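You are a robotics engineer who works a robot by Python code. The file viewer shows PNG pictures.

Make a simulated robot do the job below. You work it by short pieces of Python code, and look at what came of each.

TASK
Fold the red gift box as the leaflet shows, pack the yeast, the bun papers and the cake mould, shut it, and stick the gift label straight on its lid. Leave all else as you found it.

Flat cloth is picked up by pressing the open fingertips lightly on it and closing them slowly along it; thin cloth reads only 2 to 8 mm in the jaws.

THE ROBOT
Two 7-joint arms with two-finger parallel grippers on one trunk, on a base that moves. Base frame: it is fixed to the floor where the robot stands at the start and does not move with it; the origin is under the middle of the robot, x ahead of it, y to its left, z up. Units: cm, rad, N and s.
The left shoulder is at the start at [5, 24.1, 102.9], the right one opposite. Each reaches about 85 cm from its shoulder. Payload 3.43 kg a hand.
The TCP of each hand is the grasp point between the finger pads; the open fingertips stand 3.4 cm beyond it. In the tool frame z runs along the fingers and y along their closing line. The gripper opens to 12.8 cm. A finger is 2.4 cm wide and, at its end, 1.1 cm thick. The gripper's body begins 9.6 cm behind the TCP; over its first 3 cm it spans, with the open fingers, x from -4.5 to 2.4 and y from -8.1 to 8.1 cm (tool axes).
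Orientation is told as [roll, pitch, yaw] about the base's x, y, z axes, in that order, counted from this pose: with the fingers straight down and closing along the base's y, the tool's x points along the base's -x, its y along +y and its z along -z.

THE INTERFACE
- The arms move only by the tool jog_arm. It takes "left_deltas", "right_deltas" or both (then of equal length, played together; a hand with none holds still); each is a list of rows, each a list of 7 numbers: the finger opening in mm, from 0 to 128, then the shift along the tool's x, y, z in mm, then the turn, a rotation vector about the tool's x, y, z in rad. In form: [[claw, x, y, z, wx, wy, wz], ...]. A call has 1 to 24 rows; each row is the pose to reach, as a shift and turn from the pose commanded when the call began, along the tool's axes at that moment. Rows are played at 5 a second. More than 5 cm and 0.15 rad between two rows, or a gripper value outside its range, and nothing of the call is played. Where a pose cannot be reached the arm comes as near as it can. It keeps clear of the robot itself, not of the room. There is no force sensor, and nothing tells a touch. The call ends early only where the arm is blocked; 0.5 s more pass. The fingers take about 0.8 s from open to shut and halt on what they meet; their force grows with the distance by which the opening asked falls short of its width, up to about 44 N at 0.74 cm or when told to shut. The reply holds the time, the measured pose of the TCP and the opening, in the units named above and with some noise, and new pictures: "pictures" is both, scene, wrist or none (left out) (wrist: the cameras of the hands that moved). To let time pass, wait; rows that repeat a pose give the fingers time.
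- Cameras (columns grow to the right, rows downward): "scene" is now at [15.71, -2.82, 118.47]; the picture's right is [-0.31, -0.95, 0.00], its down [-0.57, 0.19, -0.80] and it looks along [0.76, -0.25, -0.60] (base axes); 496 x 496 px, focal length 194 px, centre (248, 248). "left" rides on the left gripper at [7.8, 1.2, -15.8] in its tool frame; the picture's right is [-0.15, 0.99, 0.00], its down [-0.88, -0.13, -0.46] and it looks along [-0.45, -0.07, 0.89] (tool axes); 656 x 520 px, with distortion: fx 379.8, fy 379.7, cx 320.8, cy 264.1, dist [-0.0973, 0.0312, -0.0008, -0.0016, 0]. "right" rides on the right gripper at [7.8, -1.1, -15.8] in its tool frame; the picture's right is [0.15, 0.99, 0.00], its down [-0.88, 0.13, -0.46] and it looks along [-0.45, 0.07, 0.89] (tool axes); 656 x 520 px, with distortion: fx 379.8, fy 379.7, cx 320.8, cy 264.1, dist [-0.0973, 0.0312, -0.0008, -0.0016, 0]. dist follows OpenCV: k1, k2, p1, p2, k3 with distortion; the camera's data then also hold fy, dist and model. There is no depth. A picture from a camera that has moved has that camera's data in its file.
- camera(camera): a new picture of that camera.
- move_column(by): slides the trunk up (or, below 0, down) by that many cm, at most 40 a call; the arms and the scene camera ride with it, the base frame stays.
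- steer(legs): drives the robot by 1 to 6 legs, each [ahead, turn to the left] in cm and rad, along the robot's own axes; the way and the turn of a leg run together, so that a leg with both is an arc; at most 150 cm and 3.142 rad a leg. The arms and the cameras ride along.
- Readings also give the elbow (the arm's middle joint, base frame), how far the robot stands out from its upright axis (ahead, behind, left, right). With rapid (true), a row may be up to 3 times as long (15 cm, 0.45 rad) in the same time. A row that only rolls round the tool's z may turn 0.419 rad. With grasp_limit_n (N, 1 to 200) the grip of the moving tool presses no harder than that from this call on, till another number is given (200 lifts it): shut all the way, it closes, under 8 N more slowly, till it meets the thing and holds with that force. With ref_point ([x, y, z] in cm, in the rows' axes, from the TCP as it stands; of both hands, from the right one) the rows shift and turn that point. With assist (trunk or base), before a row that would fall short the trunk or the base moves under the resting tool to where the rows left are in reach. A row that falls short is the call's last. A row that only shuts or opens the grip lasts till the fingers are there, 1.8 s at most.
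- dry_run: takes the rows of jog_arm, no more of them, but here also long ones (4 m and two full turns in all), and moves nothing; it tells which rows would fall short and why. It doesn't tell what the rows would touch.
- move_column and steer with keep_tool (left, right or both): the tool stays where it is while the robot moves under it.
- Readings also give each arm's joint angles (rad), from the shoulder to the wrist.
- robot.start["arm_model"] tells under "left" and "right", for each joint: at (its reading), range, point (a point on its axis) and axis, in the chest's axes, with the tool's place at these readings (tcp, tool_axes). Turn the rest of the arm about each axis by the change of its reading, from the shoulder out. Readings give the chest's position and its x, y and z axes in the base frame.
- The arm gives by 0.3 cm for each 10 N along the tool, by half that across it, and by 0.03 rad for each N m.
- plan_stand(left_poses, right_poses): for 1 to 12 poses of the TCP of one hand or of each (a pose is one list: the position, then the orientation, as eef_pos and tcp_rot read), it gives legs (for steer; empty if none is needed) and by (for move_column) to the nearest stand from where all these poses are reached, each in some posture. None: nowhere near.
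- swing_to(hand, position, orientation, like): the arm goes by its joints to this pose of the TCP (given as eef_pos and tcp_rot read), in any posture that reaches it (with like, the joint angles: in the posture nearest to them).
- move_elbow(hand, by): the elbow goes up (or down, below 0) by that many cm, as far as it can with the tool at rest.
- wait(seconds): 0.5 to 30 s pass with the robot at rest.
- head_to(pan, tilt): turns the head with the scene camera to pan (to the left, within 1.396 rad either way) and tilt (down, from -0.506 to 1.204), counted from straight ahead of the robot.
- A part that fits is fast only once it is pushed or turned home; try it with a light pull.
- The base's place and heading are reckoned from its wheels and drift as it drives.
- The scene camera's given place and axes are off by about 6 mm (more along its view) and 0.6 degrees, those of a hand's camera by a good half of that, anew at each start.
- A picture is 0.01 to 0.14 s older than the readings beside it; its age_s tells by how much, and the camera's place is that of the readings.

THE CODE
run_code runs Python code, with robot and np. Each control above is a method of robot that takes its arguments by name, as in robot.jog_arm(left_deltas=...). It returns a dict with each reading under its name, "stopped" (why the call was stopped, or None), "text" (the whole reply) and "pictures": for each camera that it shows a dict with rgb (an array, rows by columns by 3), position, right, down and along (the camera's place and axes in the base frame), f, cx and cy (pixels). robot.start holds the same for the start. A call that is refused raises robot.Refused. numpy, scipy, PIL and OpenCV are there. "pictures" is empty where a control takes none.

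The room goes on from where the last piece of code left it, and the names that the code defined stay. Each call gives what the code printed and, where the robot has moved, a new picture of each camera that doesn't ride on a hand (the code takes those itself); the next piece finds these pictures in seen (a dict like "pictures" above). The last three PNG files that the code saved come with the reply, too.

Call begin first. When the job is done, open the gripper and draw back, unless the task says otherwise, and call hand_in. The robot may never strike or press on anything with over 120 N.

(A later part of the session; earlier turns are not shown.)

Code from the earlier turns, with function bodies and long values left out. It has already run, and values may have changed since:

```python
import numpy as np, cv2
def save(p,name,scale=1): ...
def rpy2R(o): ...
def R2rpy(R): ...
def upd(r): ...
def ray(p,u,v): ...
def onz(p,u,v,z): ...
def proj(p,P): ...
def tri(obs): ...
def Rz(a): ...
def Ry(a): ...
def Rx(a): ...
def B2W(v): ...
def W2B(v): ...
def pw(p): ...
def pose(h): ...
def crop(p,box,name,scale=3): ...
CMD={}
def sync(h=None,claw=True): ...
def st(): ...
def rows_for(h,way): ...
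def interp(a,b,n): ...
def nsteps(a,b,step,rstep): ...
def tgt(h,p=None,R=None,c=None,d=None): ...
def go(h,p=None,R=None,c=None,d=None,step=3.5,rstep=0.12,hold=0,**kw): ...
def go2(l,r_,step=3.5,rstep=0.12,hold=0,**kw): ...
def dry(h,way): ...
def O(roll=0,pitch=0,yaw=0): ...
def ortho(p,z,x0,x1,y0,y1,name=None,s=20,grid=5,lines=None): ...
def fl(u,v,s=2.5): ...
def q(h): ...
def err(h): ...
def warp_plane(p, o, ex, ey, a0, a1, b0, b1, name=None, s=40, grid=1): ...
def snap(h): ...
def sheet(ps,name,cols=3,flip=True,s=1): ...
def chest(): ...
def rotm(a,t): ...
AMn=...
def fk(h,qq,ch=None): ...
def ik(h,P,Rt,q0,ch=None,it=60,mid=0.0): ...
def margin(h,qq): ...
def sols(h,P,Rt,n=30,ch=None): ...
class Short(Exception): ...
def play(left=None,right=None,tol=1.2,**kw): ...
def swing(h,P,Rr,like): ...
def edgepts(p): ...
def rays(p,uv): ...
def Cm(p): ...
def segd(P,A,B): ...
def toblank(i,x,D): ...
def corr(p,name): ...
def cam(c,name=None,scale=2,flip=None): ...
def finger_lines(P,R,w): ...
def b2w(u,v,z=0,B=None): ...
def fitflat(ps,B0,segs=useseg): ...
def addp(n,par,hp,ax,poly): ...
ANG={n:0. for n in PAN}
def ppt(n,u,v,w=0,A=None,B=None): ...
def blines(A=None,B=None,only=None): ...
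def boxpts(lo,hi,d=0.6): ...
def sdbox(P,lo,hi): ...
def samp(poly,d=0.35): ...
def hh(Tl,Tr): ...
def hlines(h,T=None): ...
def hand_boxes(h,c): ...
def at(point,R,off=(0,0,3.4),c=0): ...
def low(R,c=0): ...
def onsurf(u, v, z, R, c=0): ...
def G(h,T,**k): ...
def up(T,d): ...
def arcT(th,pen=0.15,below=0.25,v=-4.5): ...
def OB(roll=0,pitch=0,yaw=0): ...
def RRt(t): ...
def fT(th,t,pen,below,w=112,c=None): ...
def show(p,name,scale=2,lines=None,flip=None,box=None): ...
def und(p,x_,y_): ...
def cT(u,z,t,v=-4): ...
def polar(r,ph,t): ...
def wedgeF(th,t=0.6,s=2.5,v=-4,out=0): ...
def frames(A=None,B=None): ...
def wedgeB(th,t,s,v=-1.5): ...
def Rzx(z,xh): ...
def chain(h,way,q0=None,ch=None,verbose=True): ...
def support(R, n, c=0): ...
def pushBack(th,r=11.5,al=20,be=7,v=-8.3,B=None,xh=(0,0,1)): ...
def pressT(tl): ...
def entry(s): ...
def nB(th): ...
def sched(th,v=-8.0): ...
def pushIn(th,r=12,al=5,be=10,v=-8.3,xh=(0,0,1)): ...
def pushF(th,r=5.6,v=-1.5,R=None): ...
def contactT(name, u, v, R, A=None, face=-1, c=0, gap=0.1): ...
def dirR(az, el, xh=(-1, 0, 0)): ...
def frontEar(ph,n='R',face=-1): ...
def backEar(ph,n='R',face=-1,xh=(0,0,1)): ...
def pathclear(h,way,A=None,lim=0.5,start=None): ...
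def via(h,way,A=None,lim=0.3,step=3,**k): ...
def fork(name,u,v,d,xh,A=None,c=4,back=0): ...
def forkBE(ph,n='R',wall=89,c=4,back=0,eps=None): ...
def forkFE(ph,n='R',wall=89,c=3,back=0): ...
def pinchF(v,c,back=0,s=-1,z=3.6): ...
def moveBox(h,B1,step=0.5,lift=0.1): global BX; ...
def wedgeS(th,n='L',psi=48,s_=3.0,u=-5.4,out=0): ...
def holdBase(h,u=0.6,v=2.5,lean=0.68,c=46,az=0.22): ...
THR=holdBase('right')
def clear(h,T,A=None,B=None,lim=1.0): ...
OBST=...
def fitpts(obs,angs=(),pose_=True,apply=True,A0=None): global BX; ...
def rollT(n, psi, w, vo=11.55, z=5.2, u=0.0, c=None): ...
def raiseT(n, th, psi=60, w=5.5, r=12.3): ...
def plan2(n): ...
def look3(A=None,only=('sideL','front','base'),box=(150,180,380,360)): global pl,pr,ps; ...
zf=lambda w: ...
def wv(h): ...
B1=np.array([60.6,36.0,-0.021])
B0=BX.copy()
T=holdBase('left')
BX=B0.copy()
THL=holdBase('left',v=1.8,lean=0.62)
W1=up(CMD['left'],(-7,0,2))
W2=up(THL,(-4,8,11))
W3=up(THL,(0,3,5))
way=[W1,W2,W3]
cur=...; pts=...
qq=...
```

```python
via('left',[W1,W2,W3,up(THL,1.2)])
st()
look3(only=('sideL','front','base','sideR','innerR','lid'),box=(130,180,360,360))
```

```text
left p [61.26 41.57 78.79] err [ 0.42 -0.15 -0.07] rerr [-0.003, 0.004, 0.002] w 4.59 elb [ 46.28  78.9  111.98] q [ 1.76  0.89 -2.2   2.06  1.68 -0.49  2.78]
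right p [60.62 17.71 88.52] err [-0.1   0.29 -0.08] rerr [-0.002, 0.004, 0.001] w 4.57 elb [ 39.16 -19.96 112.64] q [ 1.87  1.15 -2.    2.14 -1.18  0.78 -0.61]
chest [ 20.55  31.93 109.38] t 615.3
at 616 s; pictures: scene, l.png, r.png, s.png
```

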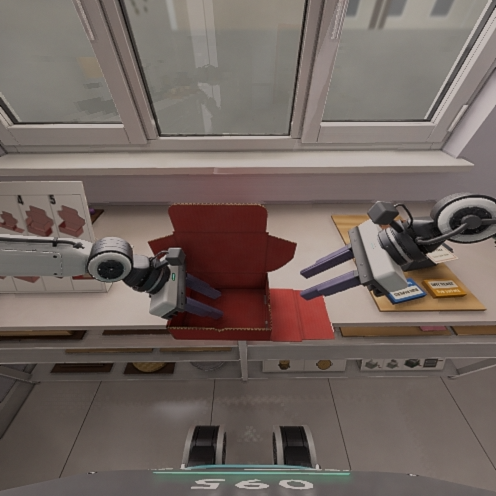

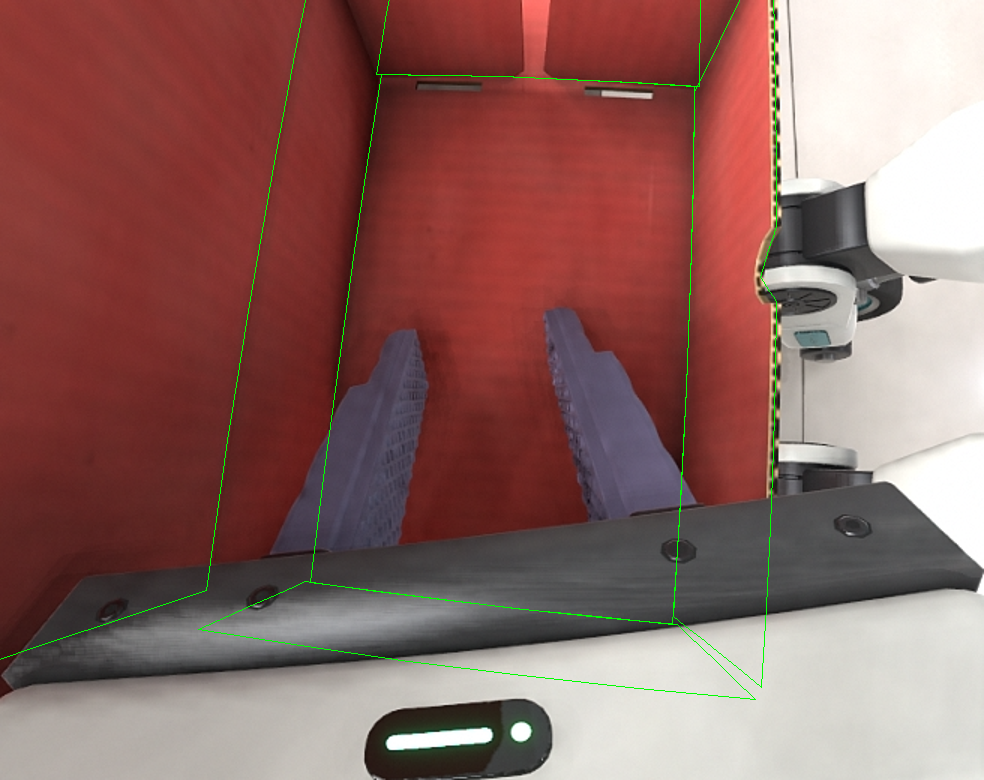

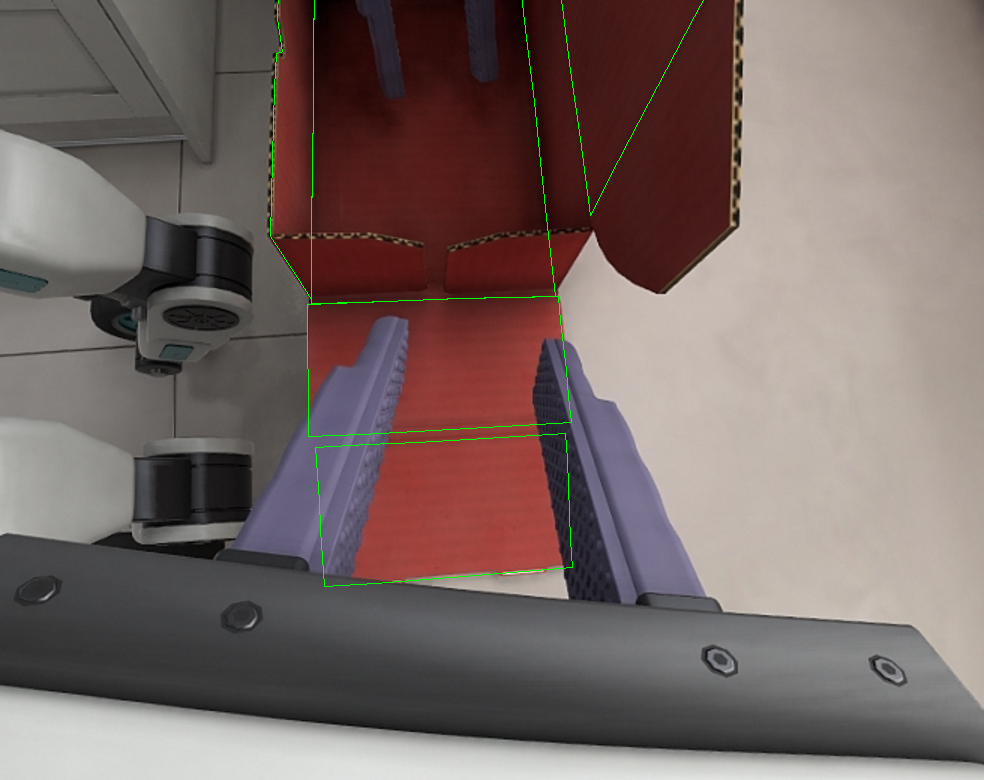

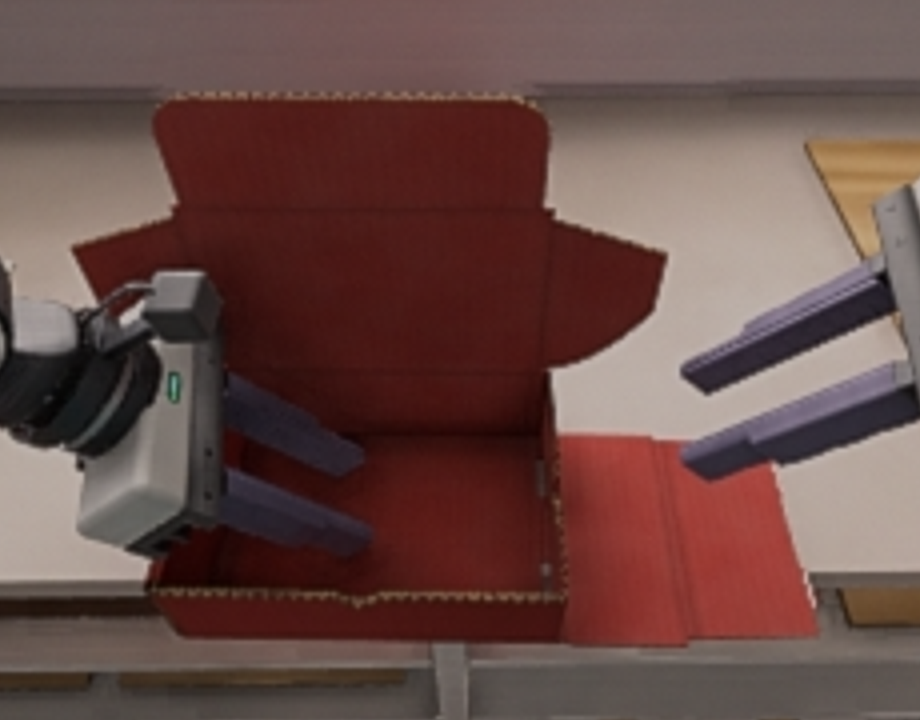

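```python
G('left',up(THL,0.2),step=0.5); G('left',up(THL,-0.45),step=0.3)
Wa=wedgeS(-6,'R',out=2.0)
way=[up(Wa,(-2,0,14)),up(Wa,4),Wa]
print(pathclear('right',way,None))
via('right',way)
st()
look3(only=('sideL','front','base','sideR','innerR','lid'),box=(150,200,380,380))
```

```text
((-0.95, 'board', 'body', 2), (21.41, 'f+', 'f-', 0))
NOT CLEAR ((-0.95, 'board', 'body', 2), (21.41, 'f+', 'f-', 0))
Traceback (most recent call last):
  File "code122", line 5, in <module>
    via('right',way)
    ~~~^^^^^^^^^^^^^
  File "code82", line 15, in via
    if pc[0][0]<lim or pc[1][0]<1.5: print('NOT CLEAR',pc); raise Short()
                                                            ^^^^^^^^^^^^^
Short
at 617 s; pictures: scene
```

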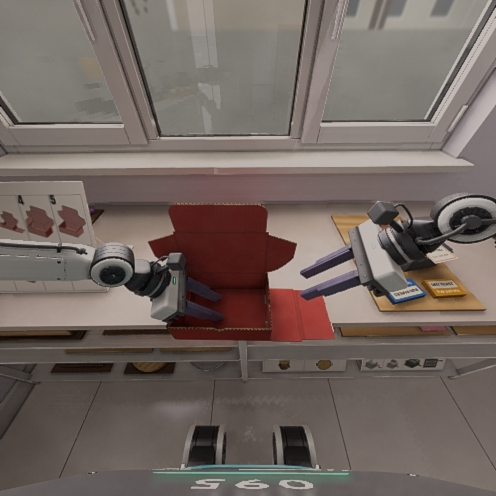

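```python
OBST[:]=[o for o in OBST if o[0]!='board']+[('board',(60,-31.5,74),(103,-2.5,75.3)),('items',(60,-28,74),(72.5,-6.5,77.5)),('mould',(90,-30,74),(99,-13,77.5))]
Wa=wedgeS(0,'R',out=1.5)
way=[up(Wa,(-2,0,12)),up(Wa,4),Wa]
print(pathclear('right',way,None),clear('right',Wa,lim=3))
via('right',way)
st()
look3(only=('sideL','front','base','sideR','innerR','lid'),box=(150,200,380,380))
```

```text
((-0.16, 'innerR', 'f+', 2), (21.35, 'f+', 'f-', 0)) {'innerR': ('f+', 1.08), 'table': ('F+', 0.79), 'board': ('body', 1.32), 'items': ('body', 2.35)}
NOT CLEAR ((-0.16, 'innerR', 'f+', 2), (21.35, 'f+', 'f-', 0))
Traceback (most recent call last):
  File "code123", line 5, in <module>
    via('right',way)
    ~~~^^^^^^^^^^^^^
  File "code82", line 15, in via
    if pc[0][0]<lim or pc[1][0]<1.5: print('NOT CLEAR',pc); raise Short()
                                                            ^^^^^^^^^^^^^
Short
at 617 s; pictures: none, as the robot has not moved
```

```python
def back(T,d): return (T[0]-T[1][:,2]*d,T[1],T[2])
way=[up(back(Wa,6),4),back(Wa,6),Wa]
print(pathclear('right',way,None))
via('right',way)
st()
look3(only=('sideL','front','base','sideR','innerR','lid'),box=(150,200,380,380))
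```

```text
((0.79, 'table', 'F+', 2), (21.37, 'f+', 'f-', 0))
left p [60.88 41.66 77.71] err [ 0.03 -0.06  0.5 ] rerr [-0.006, -0.0, 0.001] w 4.58 elb [ 46.71  78.79 111.66] q [ 1.72  0.88 -2.21  2.05  1.65 -0.46  2.78]
right p [54.26  8.13 73.23] err [-0.31 -0.29 -0.15] rerr [-0.001, 0.0, 0.001] w 0.0 elb [ 33.41 -21.67 107.25] q [ 1.42  1.33 -2.11  1.88 -0.72  0.7  -1.74]
chest [ 20.32  31.99 109.58] t 621.0
at 622 s; pictures: scene, l.png, r.png, s.png
```

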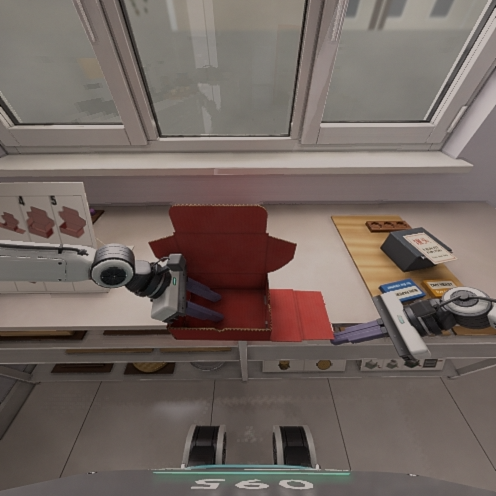

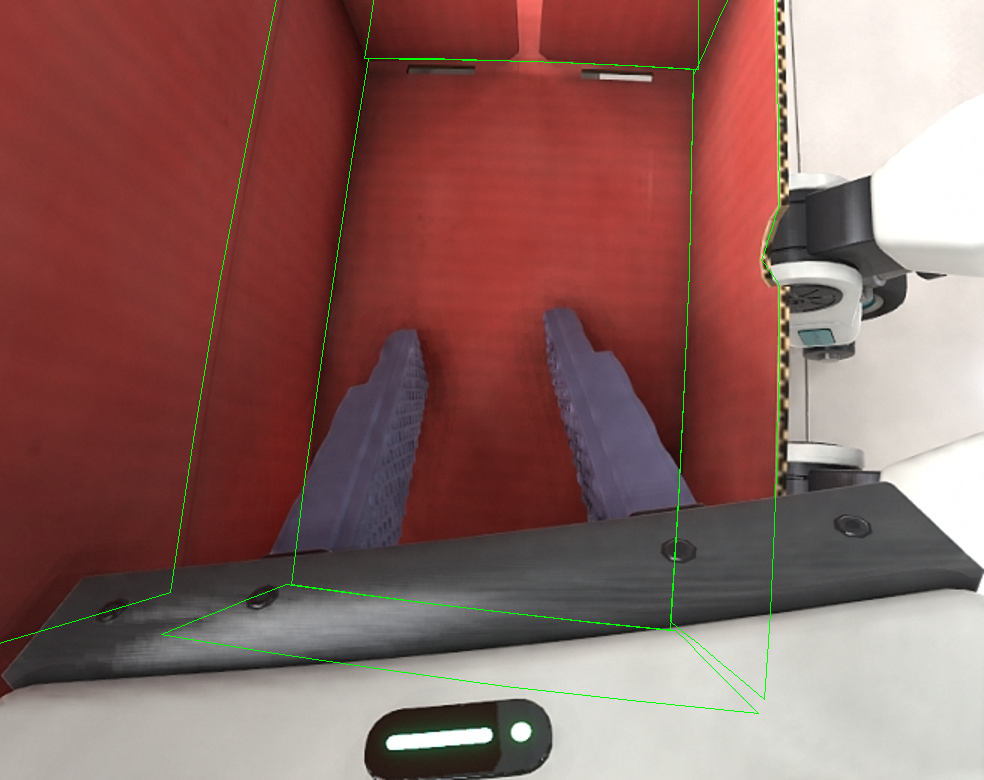

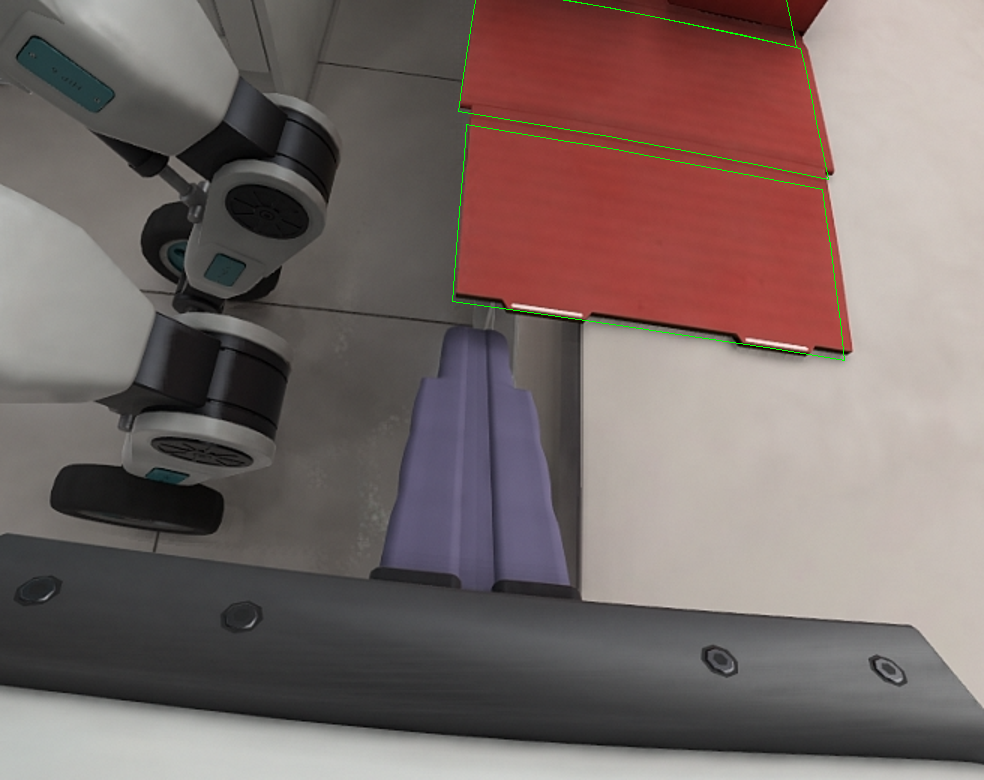

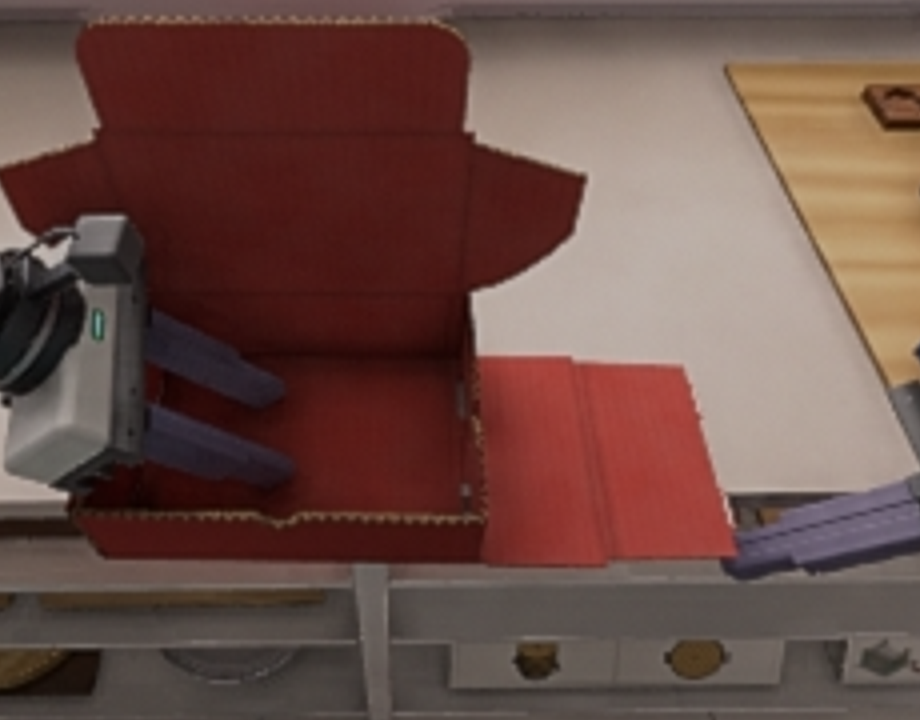

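```python
way=[wedgeS(0,'R',out=0.7,u=-5.2)]+[wedgeS(t,'R',u=-5.1) for t in np.arange(0,46,3)]
play(right=way)
st()
look3({'sideR':45},only=('front','base','sideR','innerR','lid'),box=(150,200,380,380))
```

```text
left p [61.11 41.62 77.8 ] err [ 0.26 -0.11  0.59] rerr [-0.006, -0.001, -0.001] w 4.58 elb [ 46.71  78.82 111.49] q [ 1.7   0.89 -2.19  2.05  1.63 -0.47  2.78]
right p [54.9  14.31 84.43] err [-0.1  -0.04 -0.07] rerr [-0.004, -0.001, -0.003] w 0.0 elb [ 33.6  -22.01 110.05] q [ 1.68  1.35 -2.05  2.14 -0.93  0.76 -1.22]
chest [ 20.41  32.   109.97] t 625.6
at 626 s; pictures: scene, l.png, r.png, s.png
```

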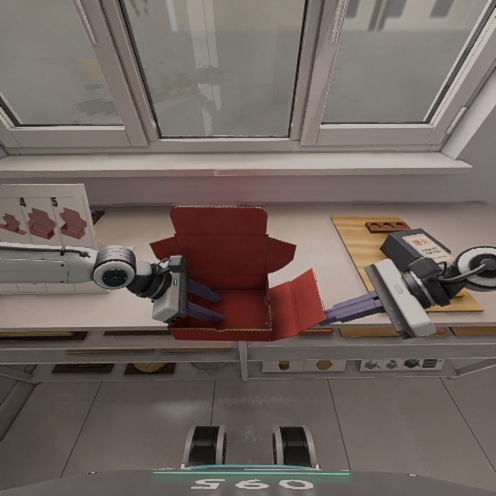

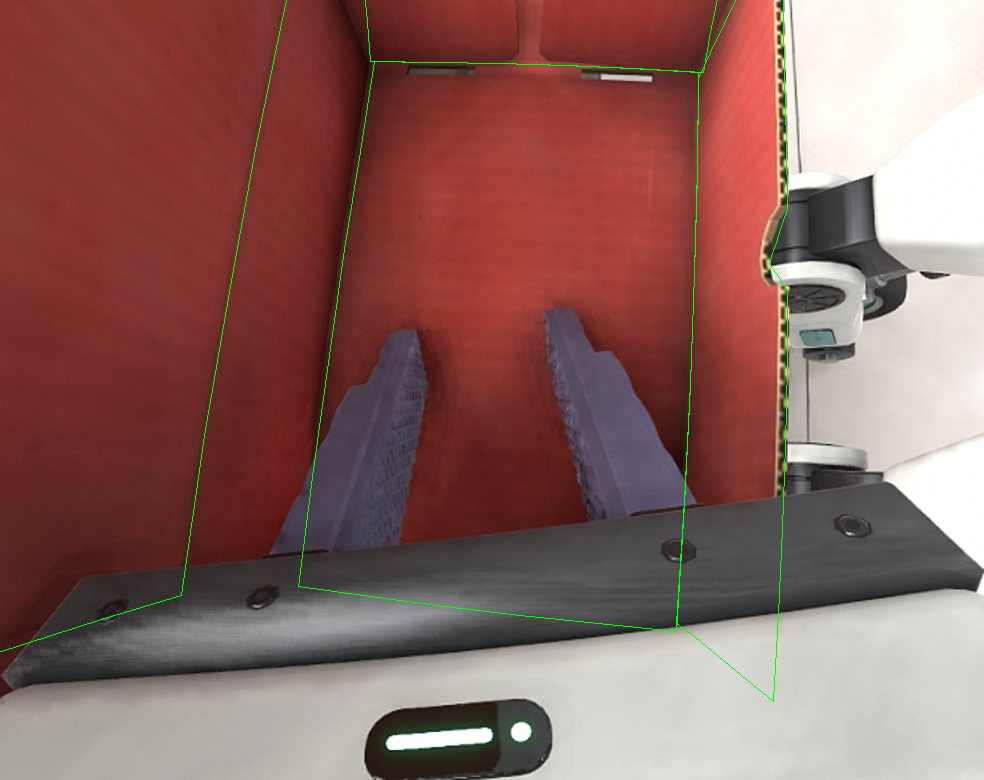

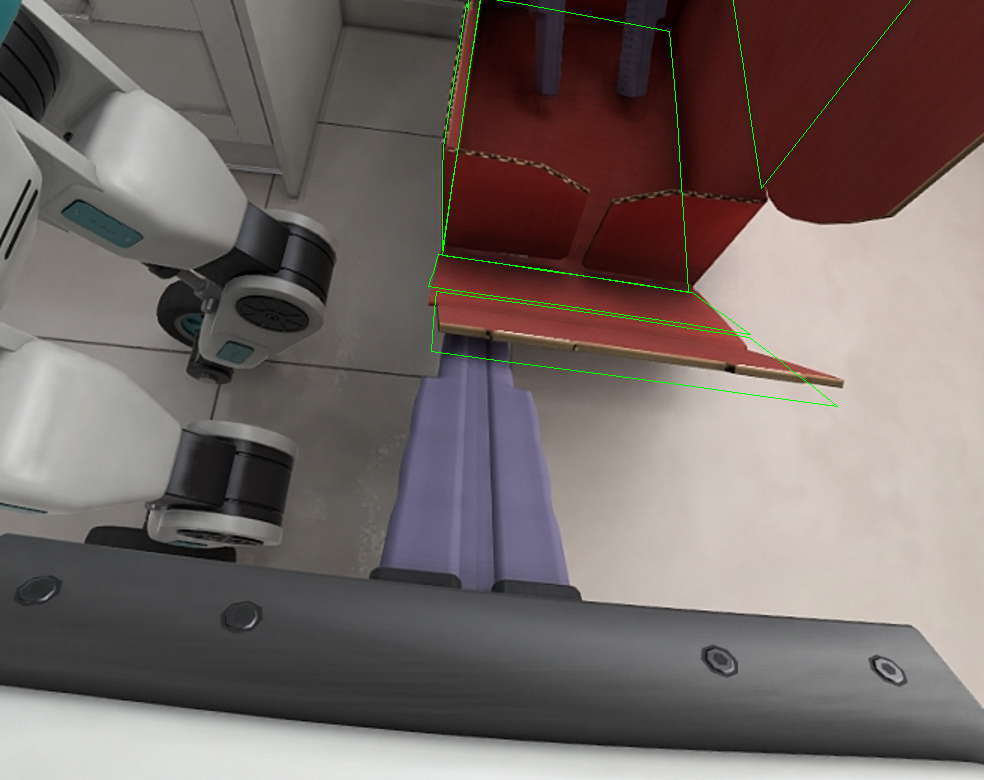

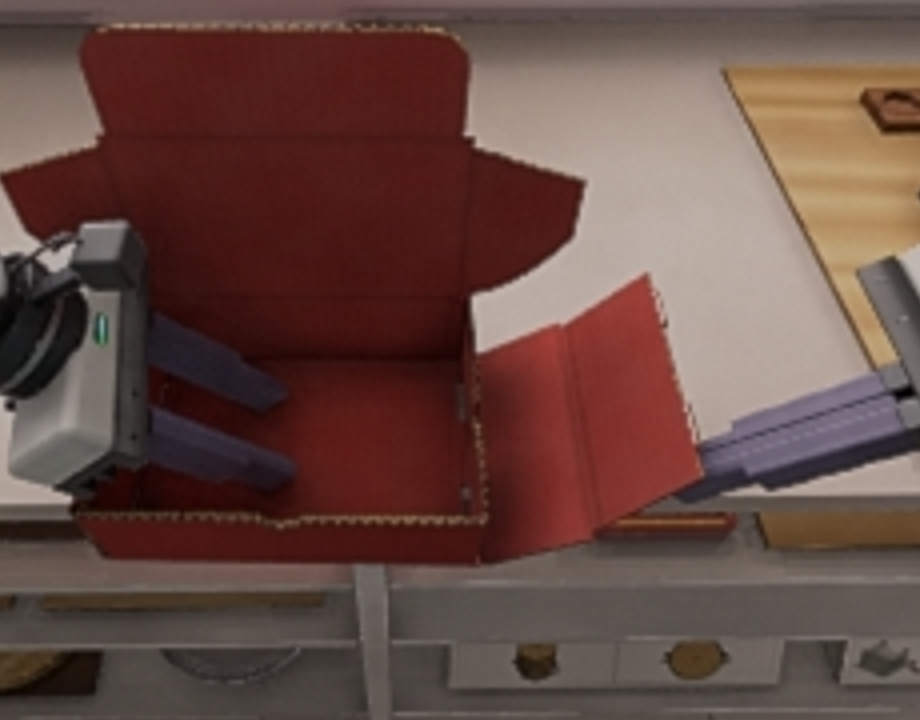

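```python
play(right=[wedgeS(t,'R',u=-5.0) for t in np.arange(48,88,3)])
pr=snap('right'); show(pr,'r0.png',1.2,lines=blines({'sideR':84},only=('front','base','sideR','innerR','lid')))
play(right=[wedgeS(t,'R',u=-5.0) for t in np.arange(81,41,-4)])
G('right',up(back(CMD['right'],2),(0,-3,0)))
G('right',up(CMD['right'],(-3,-3,6)))
st()
pr=snap('right'); ps=snap('scene')
show(pr,'r.png',1.5,lines=blines({'sideR':49.5,'stripR':2,'innerR':2},only=('front','base','sideR','innerR','lid'))); show(ps,'s.png',4,box=(150,200,380,380))
```

```text
left p [61.11 41.62 77.8 ] err [ 0.26 -0.11  0.59] rerr [-0.008, -0.002, -0.001] w 4.58 elb [ 46.45  78.75 111.69] q [ 1.7   0.89 -2.19  2.05  1.63 -0.47  2.78]
right p [51.81  6.84 91.76] err [-0.26 -0.02 -0.08] rerr [-0.005, -0.002, -0.002] w 0.0 elb [ 24.5  -23.11 109.29] q [ 1.74  1.66 -1.81  2.16 -0.85  1.16 -1.25]
chest [ 20.38  31.9  109.89] t 634.4
at 636 s; pictures: scene, r0.png, r.png, s.png
```

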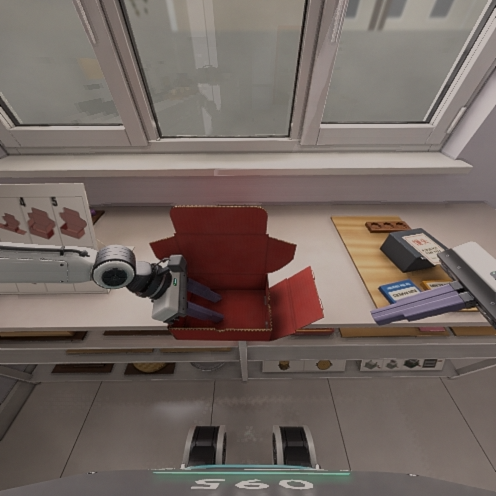

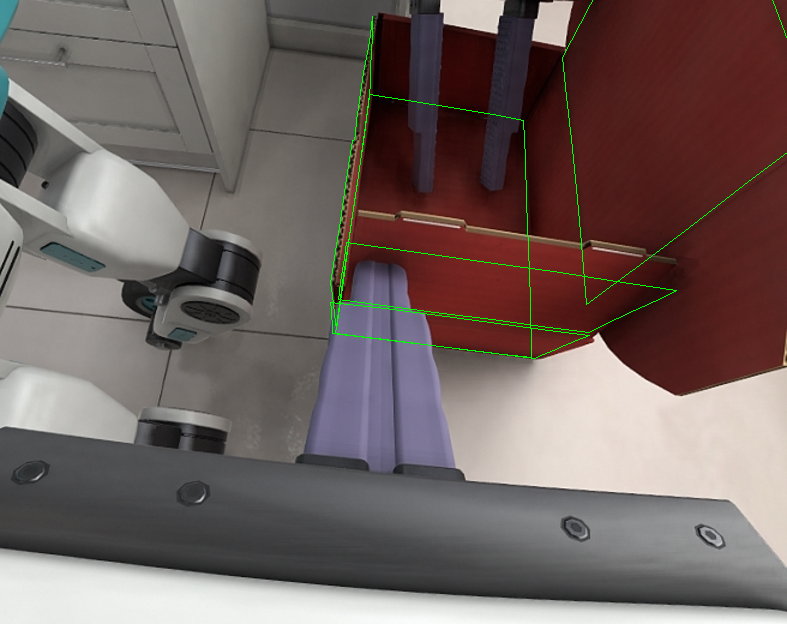

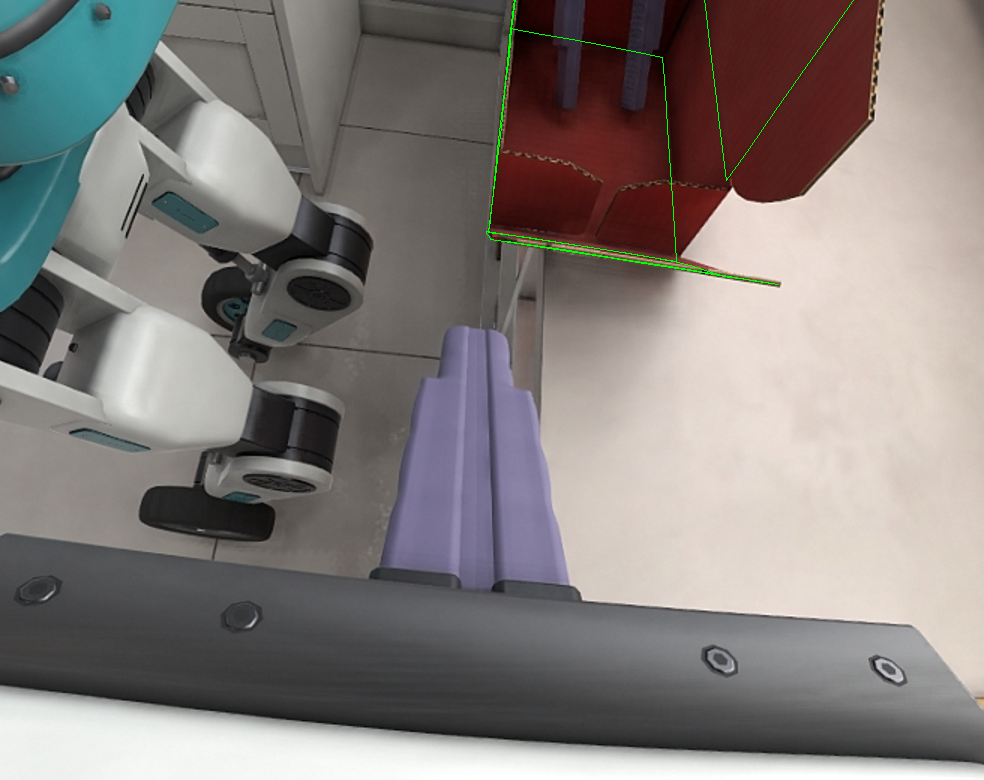

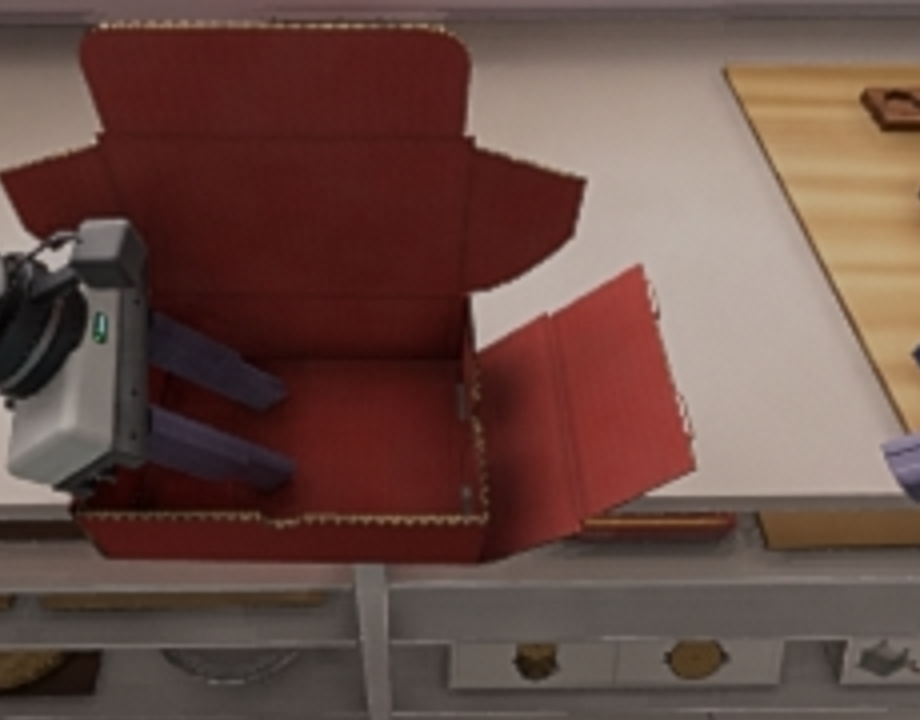

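```python
ANG.update(sideR=49.5,stripR=2,innerR=2)
A_,B_,C_=plan2('R')
cfgA=np.array([1.6,1.2,-1.4,2.1,2.0,-1.3,1.0])
Tsw=up(A_[0],(-6,-4,14)); print(Tsw[0])
qa,e,el=ik('right',Tsw[0],Tsw[1],np.array([1.2,1.37,-1.55,1.8,2.5,-1.06,0]),mid=0.2); print(np.round(qa,2),e,el)
qq=qa
for p_ in [A_[0],A_[5],A_[-1],B_[-1],C_[7],C_[-1],rollT('R',0,0.9,z=2.5)]:
    qq,e,el=ik('right',p_[0],p_[1],qq,mid=0.1); print(np.round(qq,2),round(e,2),np.round(el))
# a vertical intermediate pose for the swing
for Pm,Rm in [((52,2,100),OB(0.3,0,0)),((52,2,98),OB(0.5,0,0)),((54,2,96),OB(0.6,0,0))]:
    qa,e,el=ik('right',Pm,Rm,cfgA,mid=0.2); qb,e2,el2=ik('right',Pm,Rm,q('right'),mid=0.2)
    print(np.round(qa,2),round(e,2),np.round(qb,2),round(e2,2))
    q0=q('right')
    print([np.round(fk('right',q0+(qa-q0)*s,chest())[0]).tolist() for s in np.linspace(0,1,9)])
```

```text
[54.08  9.02 95.16]
[ 1.22  1.59 -1.33  2.08  2.56 -1.09  0.18] 0.00019585601328270618 [ 26.2  -23.3  109.93]
[ 0.78  1.22 -1.16  1.79  2.36 -0.94  0.03] 0.0 [ 34. -21. 102.]
[ 0.68  1.15 -0.96  1.88  2.2  -0.95  0.25] 0.0 [ 35. -20. 100.]
[ 0.65  1.02 -0.88  1.94  2.   -0.94  0.47] 0.0 [ 37. -18.  97.]
[ 0.61  0.9  -0.86  1.94  1.86 -0.93  0.56] 0.0 [ 38. -16.  94.]
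[ 1.14  0.7  -1.25  2.    1.45 -1.27  1.22] 0.0 [ 48. -11. 100.]
[ 1.5   0.32 -1.61  1.78  1.49 -1.52  1.47] 0.0 [ 55.  -0. 108.]
[ 1.49  0.39 -1.69  1.82  1.46 -1.45  1.45] 0.0 [ 54.  -2. 107.]
[ 1.74  1.45 -1.29  2.17  2.07 -1.71  0.84] 0.0 [ 1.82  1.45 -1.36  2.17 -1.07  1.71 -2.31] 0.0
[[52.0, 7.0, 92.0], [59.0, 11.0, 102.0], [66.0, 10.0, 111.0], [71.0, 6.0, 116.0], [75.0, 0.0, 116.0], [75.0, -2.0, 111.0], [71.0, -2.0, 105.0], [63.0, 0.0, 101.0], [52.0, 2.0, 100.0]]
[ 1.53  1.58 -1.22  2.14  2.15 -1.54  0.64] 0.0 [ 1.67  1.58 -1.36  2.14 -0.99  1.54 -2.5 ] 0.0
[[52.0, 7.0, 92.0], [58.0, 11.0, 101.0], [65.0, 9.0, 110.0], [71.0, 4.0, 114.0], [74.0, -2.0, 113.0], [74.0, -5.0, 108.0], [70.0, -5.0, 102.0], [62.0, -1.0, 98.0], [52.0, 2.0, 98.0]]
[ 1.44  1.58 -1.25  2.06  2.18 -1.44  0.51] 0.0 [ 1.6   1.58 -1.41  2.06 -0.96  1.44 -2.63] 0.0
[[52.0, 7.0, 92.0], [58.0, 10.0, 101.0], [65.0, 9.0, 109.0], [71.0, 3.0, 112.0], [75.0, -3.0, 111.0], [75.0, -6.0, 105.0], [71.0, -6.0, 99.0], [64.0, -2.0, 95.0], [54.0, 2.0, 96.0]]
at 636 s; pictures: none, as the robot has not moved
```

```python
G('right',up(CMD['right'],(1,-5,5)))
Pm,Rm=(52,0,99),OB(0.5,0,0)
qa,e,el=ik('right',Pm,Rm,cfgA,mid=0.2); print(np.round(qa,2),e)
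swing('right',Pm,Rm,qa)
st()
T0=up(A_[0],(0,-2,1))
way=[up(T0,(-3,-5,8)),up(T0,(0,-3,1)),T0]
print(pathclear('right',way,None))
```

```text
[ 1.54  1.6  -1.2   2.09  2.18 -1.6   0.59] 3.9917431450601406e-05
None [] [-0.12  0.01  0.03]
left p [61.11 41.62 77.8 ] err [ 0.26 -0.11  0.59] rerr [-0.008, -0.002, -0.0] w 4.58 elb [ 46.98  78.61 111.36] q [ 1.69  0.88 -2.19  2.04  1.62 -0.46  2.78]
right p [51.88  0.01 99.03] err [-0.12  0.01  0.03] rerr [0.001, -0.007, -0.005] w 0.0 elb [ 25.7  -23.12 110.6 ] q [ 1.71  1.62 -1.37  2.1   2.17 -1.59  0.59]
chest [ 20.47  32.09 110.41] t 641.2
((9, None), (23.89, 'f+', 'f+', 2))
at 641 s; pictures: scene
```

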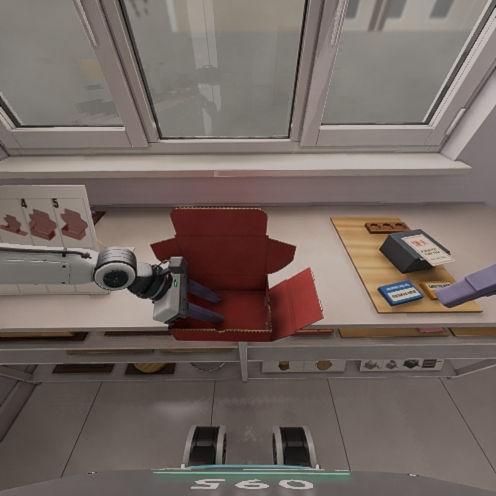

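```python
via('right',way)
st()
print([ (i,clear('right',T,lim=1.5,A={'sideR':min(90,45+4*i)})) for i,T in enumerate(A_) if i%3==0], hh(CMD['left'],C_[-1]), hh(CMD['left'],C_[7]))
look3(only=('front','base','sideR','innerR','lid'),box=(150,200,380,380))
```

```text
left p [61.11 41.62 77.8 ] err [ 0.26 -0.11  0.59] rerr [-0.008, -0.002, -0.001] w 4.58 elb [ 46.81  78.78 111.58] q [ 1.69  0.88 -2.19  2.05  1.62 -0.46  2.78]
right p [60.24 11.1  82.27] err [0.17 0.08 0.11] rerr [0.001, -0.0, -0.002] w 5.49 elb [ 35.45 -21.38 106.9 ] q [ 1.3   1.27 -1.77  1.76  2.62 -0.9  -0.16]
chest [ 20.43  31.92 110.11] t 644.4
[(0, {'innerR': ('f+', 0.27)}), (3, {'innerR': ('f+', 0.3)}), (6, {'innerR': ('f+', 0.31)}), (9, {'innerR': ('f+', 0.33)})] (5.05, 'cam', 'body') (9.02, 'f+', 'f+')
at 645 s; pictures: scene, l.png, r.png, s.png
```

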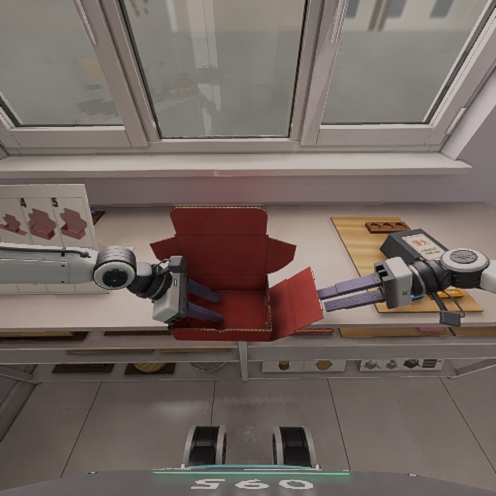

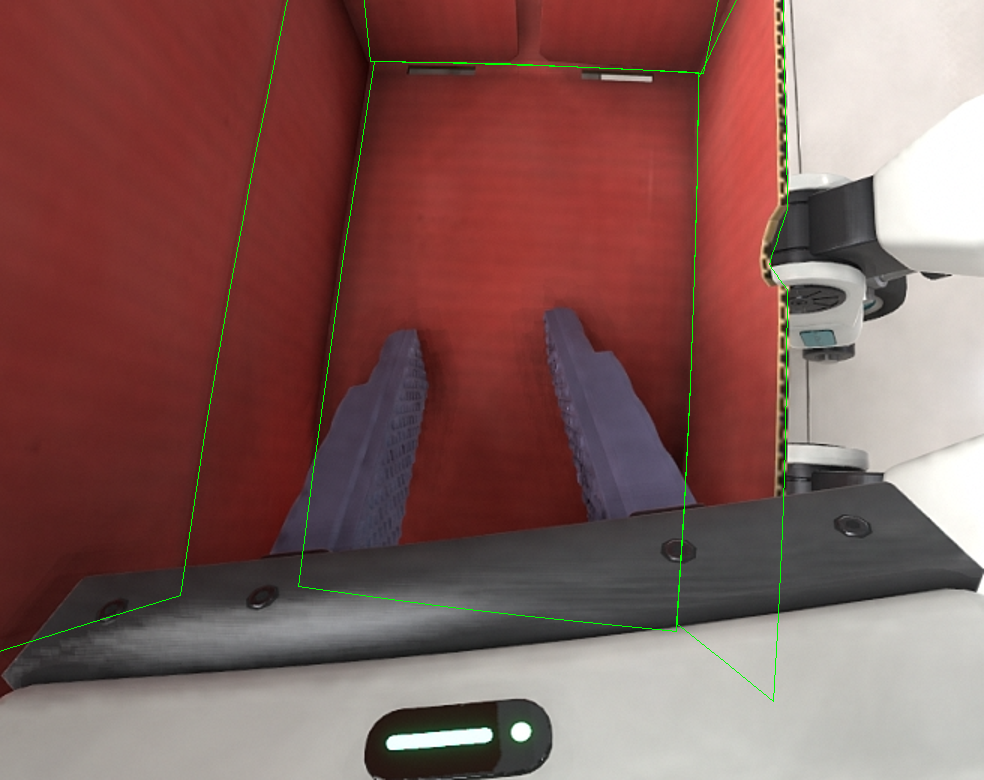

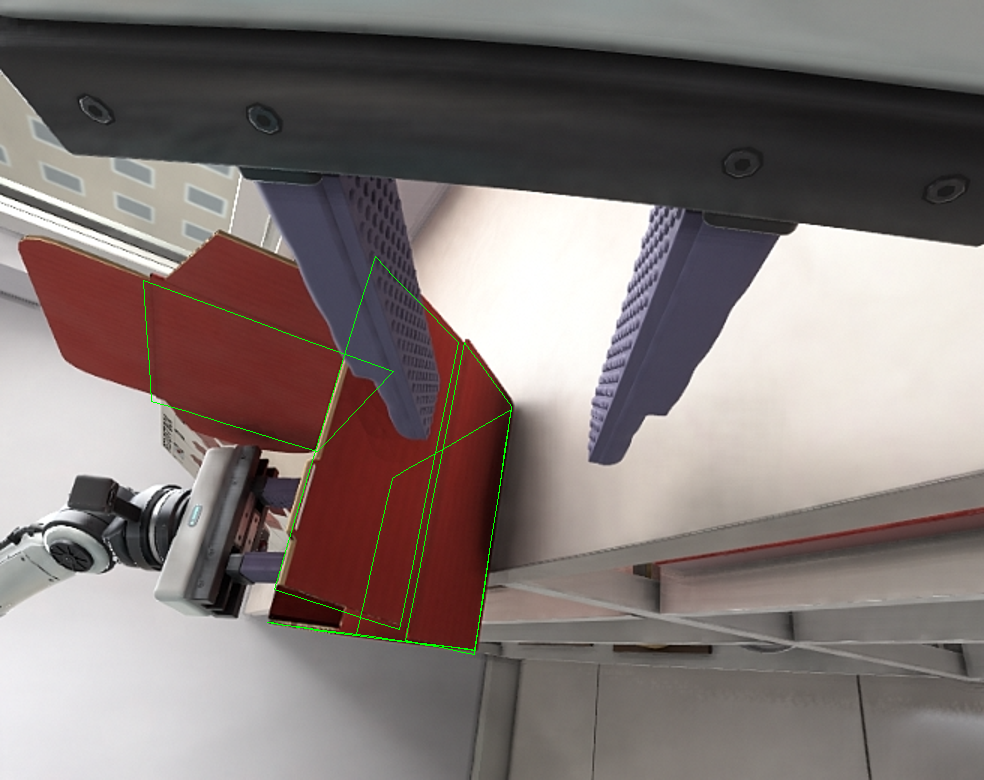

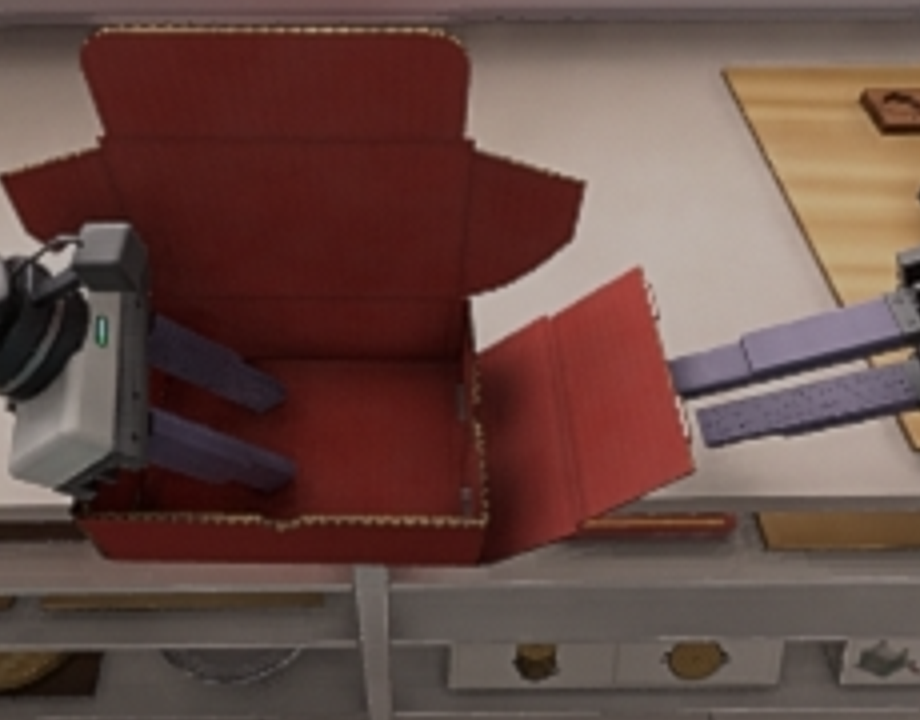

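```python
G('right',A_[0]); play(right=A_[1:]); play(right=B_); play(right=C_[:8])
st()
look3({'sideR':90},only=('front','base','sideR'),box=(130,180,360,360))
```

```text
left p [61.11 41.62 77.8 ] err [ 0.26 -0.11  0.59] rerr [-0.007, -0.003, 0.002] w 4.58 elb [ 46.71  78.74 111.86] q [ 1.68  0.88 -2.19  2.04  1.62 -0.45  2.78]
right p [60.37 27.32 83.48] err [-0.01  0.04 -0.01] rerr [0.002, -0.003, 0.0] w 5.48 elb [ 50.52  -8.58 118.08] q [ 1.92  0.6  -2.2   2.    1.89 -0.61  1.15]
chest [ 20.41  32.1  110.55] t 651.9
at 653 s; pictures: scene, l.png, r.png, s.png
```

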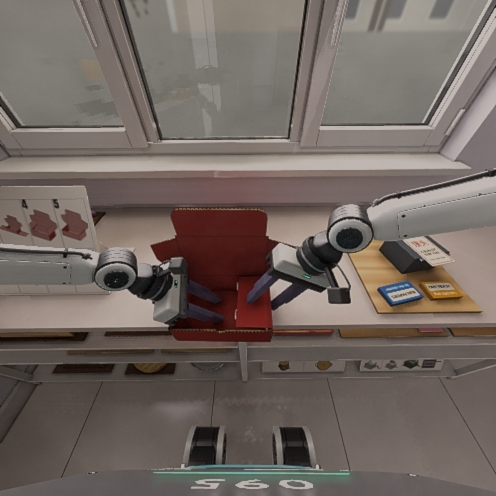

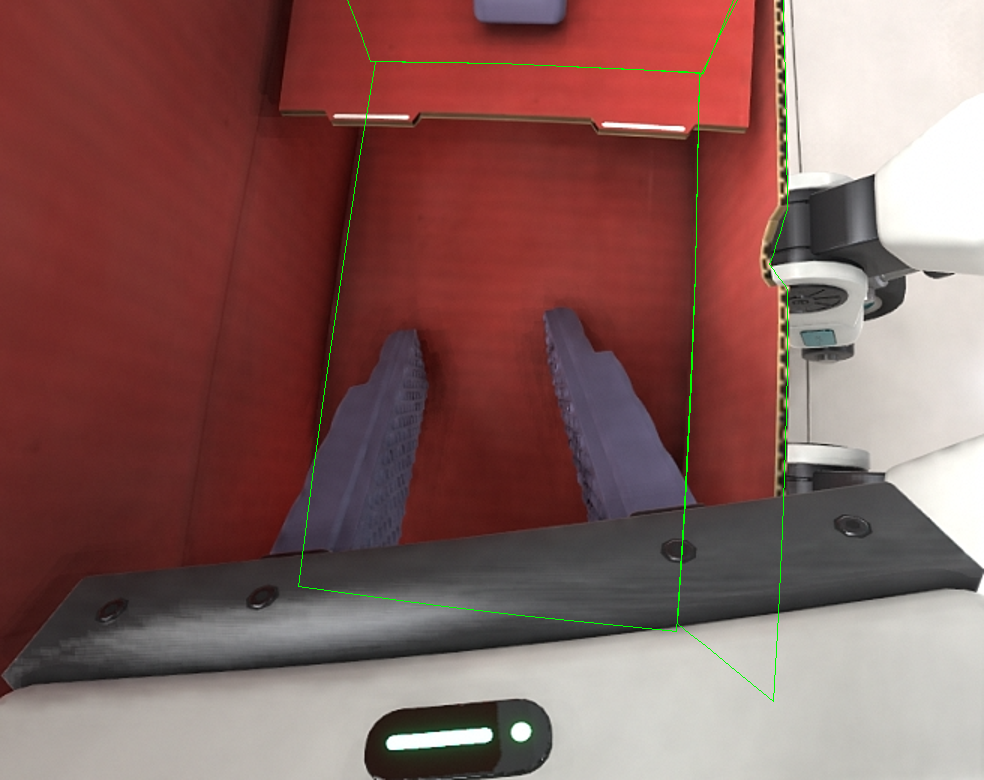

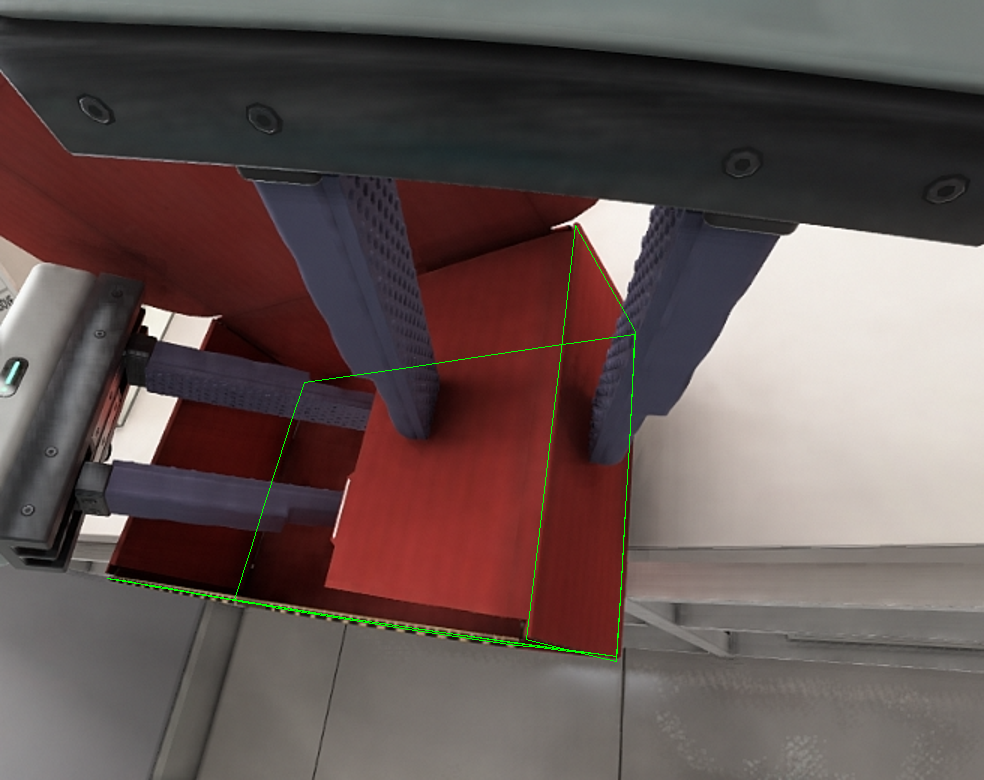

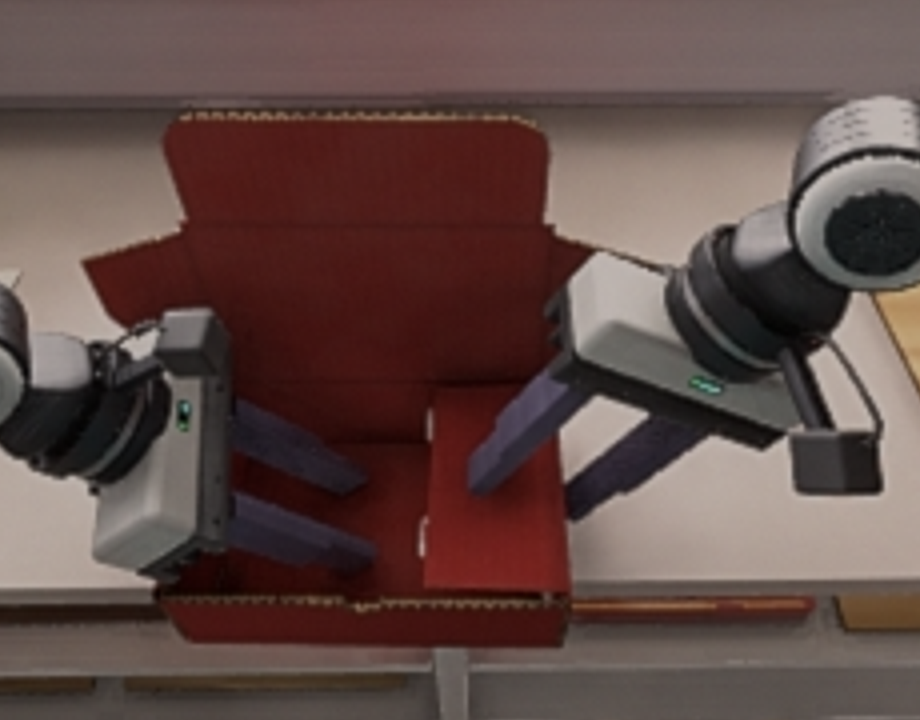

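```python
play(right=C_[8:],grasp_limit_n=25)
way=[rollT('R',0,5.5,z=4.8)]
for w in [5.1,4.7,4.3,3.9,3.5,3.0,2.5]:
    way+= [rollT('R',0,w,z=zf(w))]*2
play(right=way)
st()
look3({'sideR':90},only=('front','base','sideR'),box=(130,180,360,360))
```

```text
left p [61.11 41.62 77.8 ] err [ 0.26 -0.11  0.59] rerr [-0.009, -0.003, 0.0] w 4.58 elb [ 46.71  78.74 111.86] q [ 1.68  0.88 -2.19  2.04  1.62 -0.45  2.78]
right p [60.51 27.75 80.16] err [0.13 0.05 0.29] rerr [-0.0, -0.006, 0.0] w 2.57 elb [ 53.9    4.42 121.24] q [ 1.98  0.15 -2.26  1.81  1.9  -0.91  1.41]
chest [ 20.31  31.99 110.4 ] t 657.4
at 658 s; pictures: scene, l.png, r.png, s.png
```

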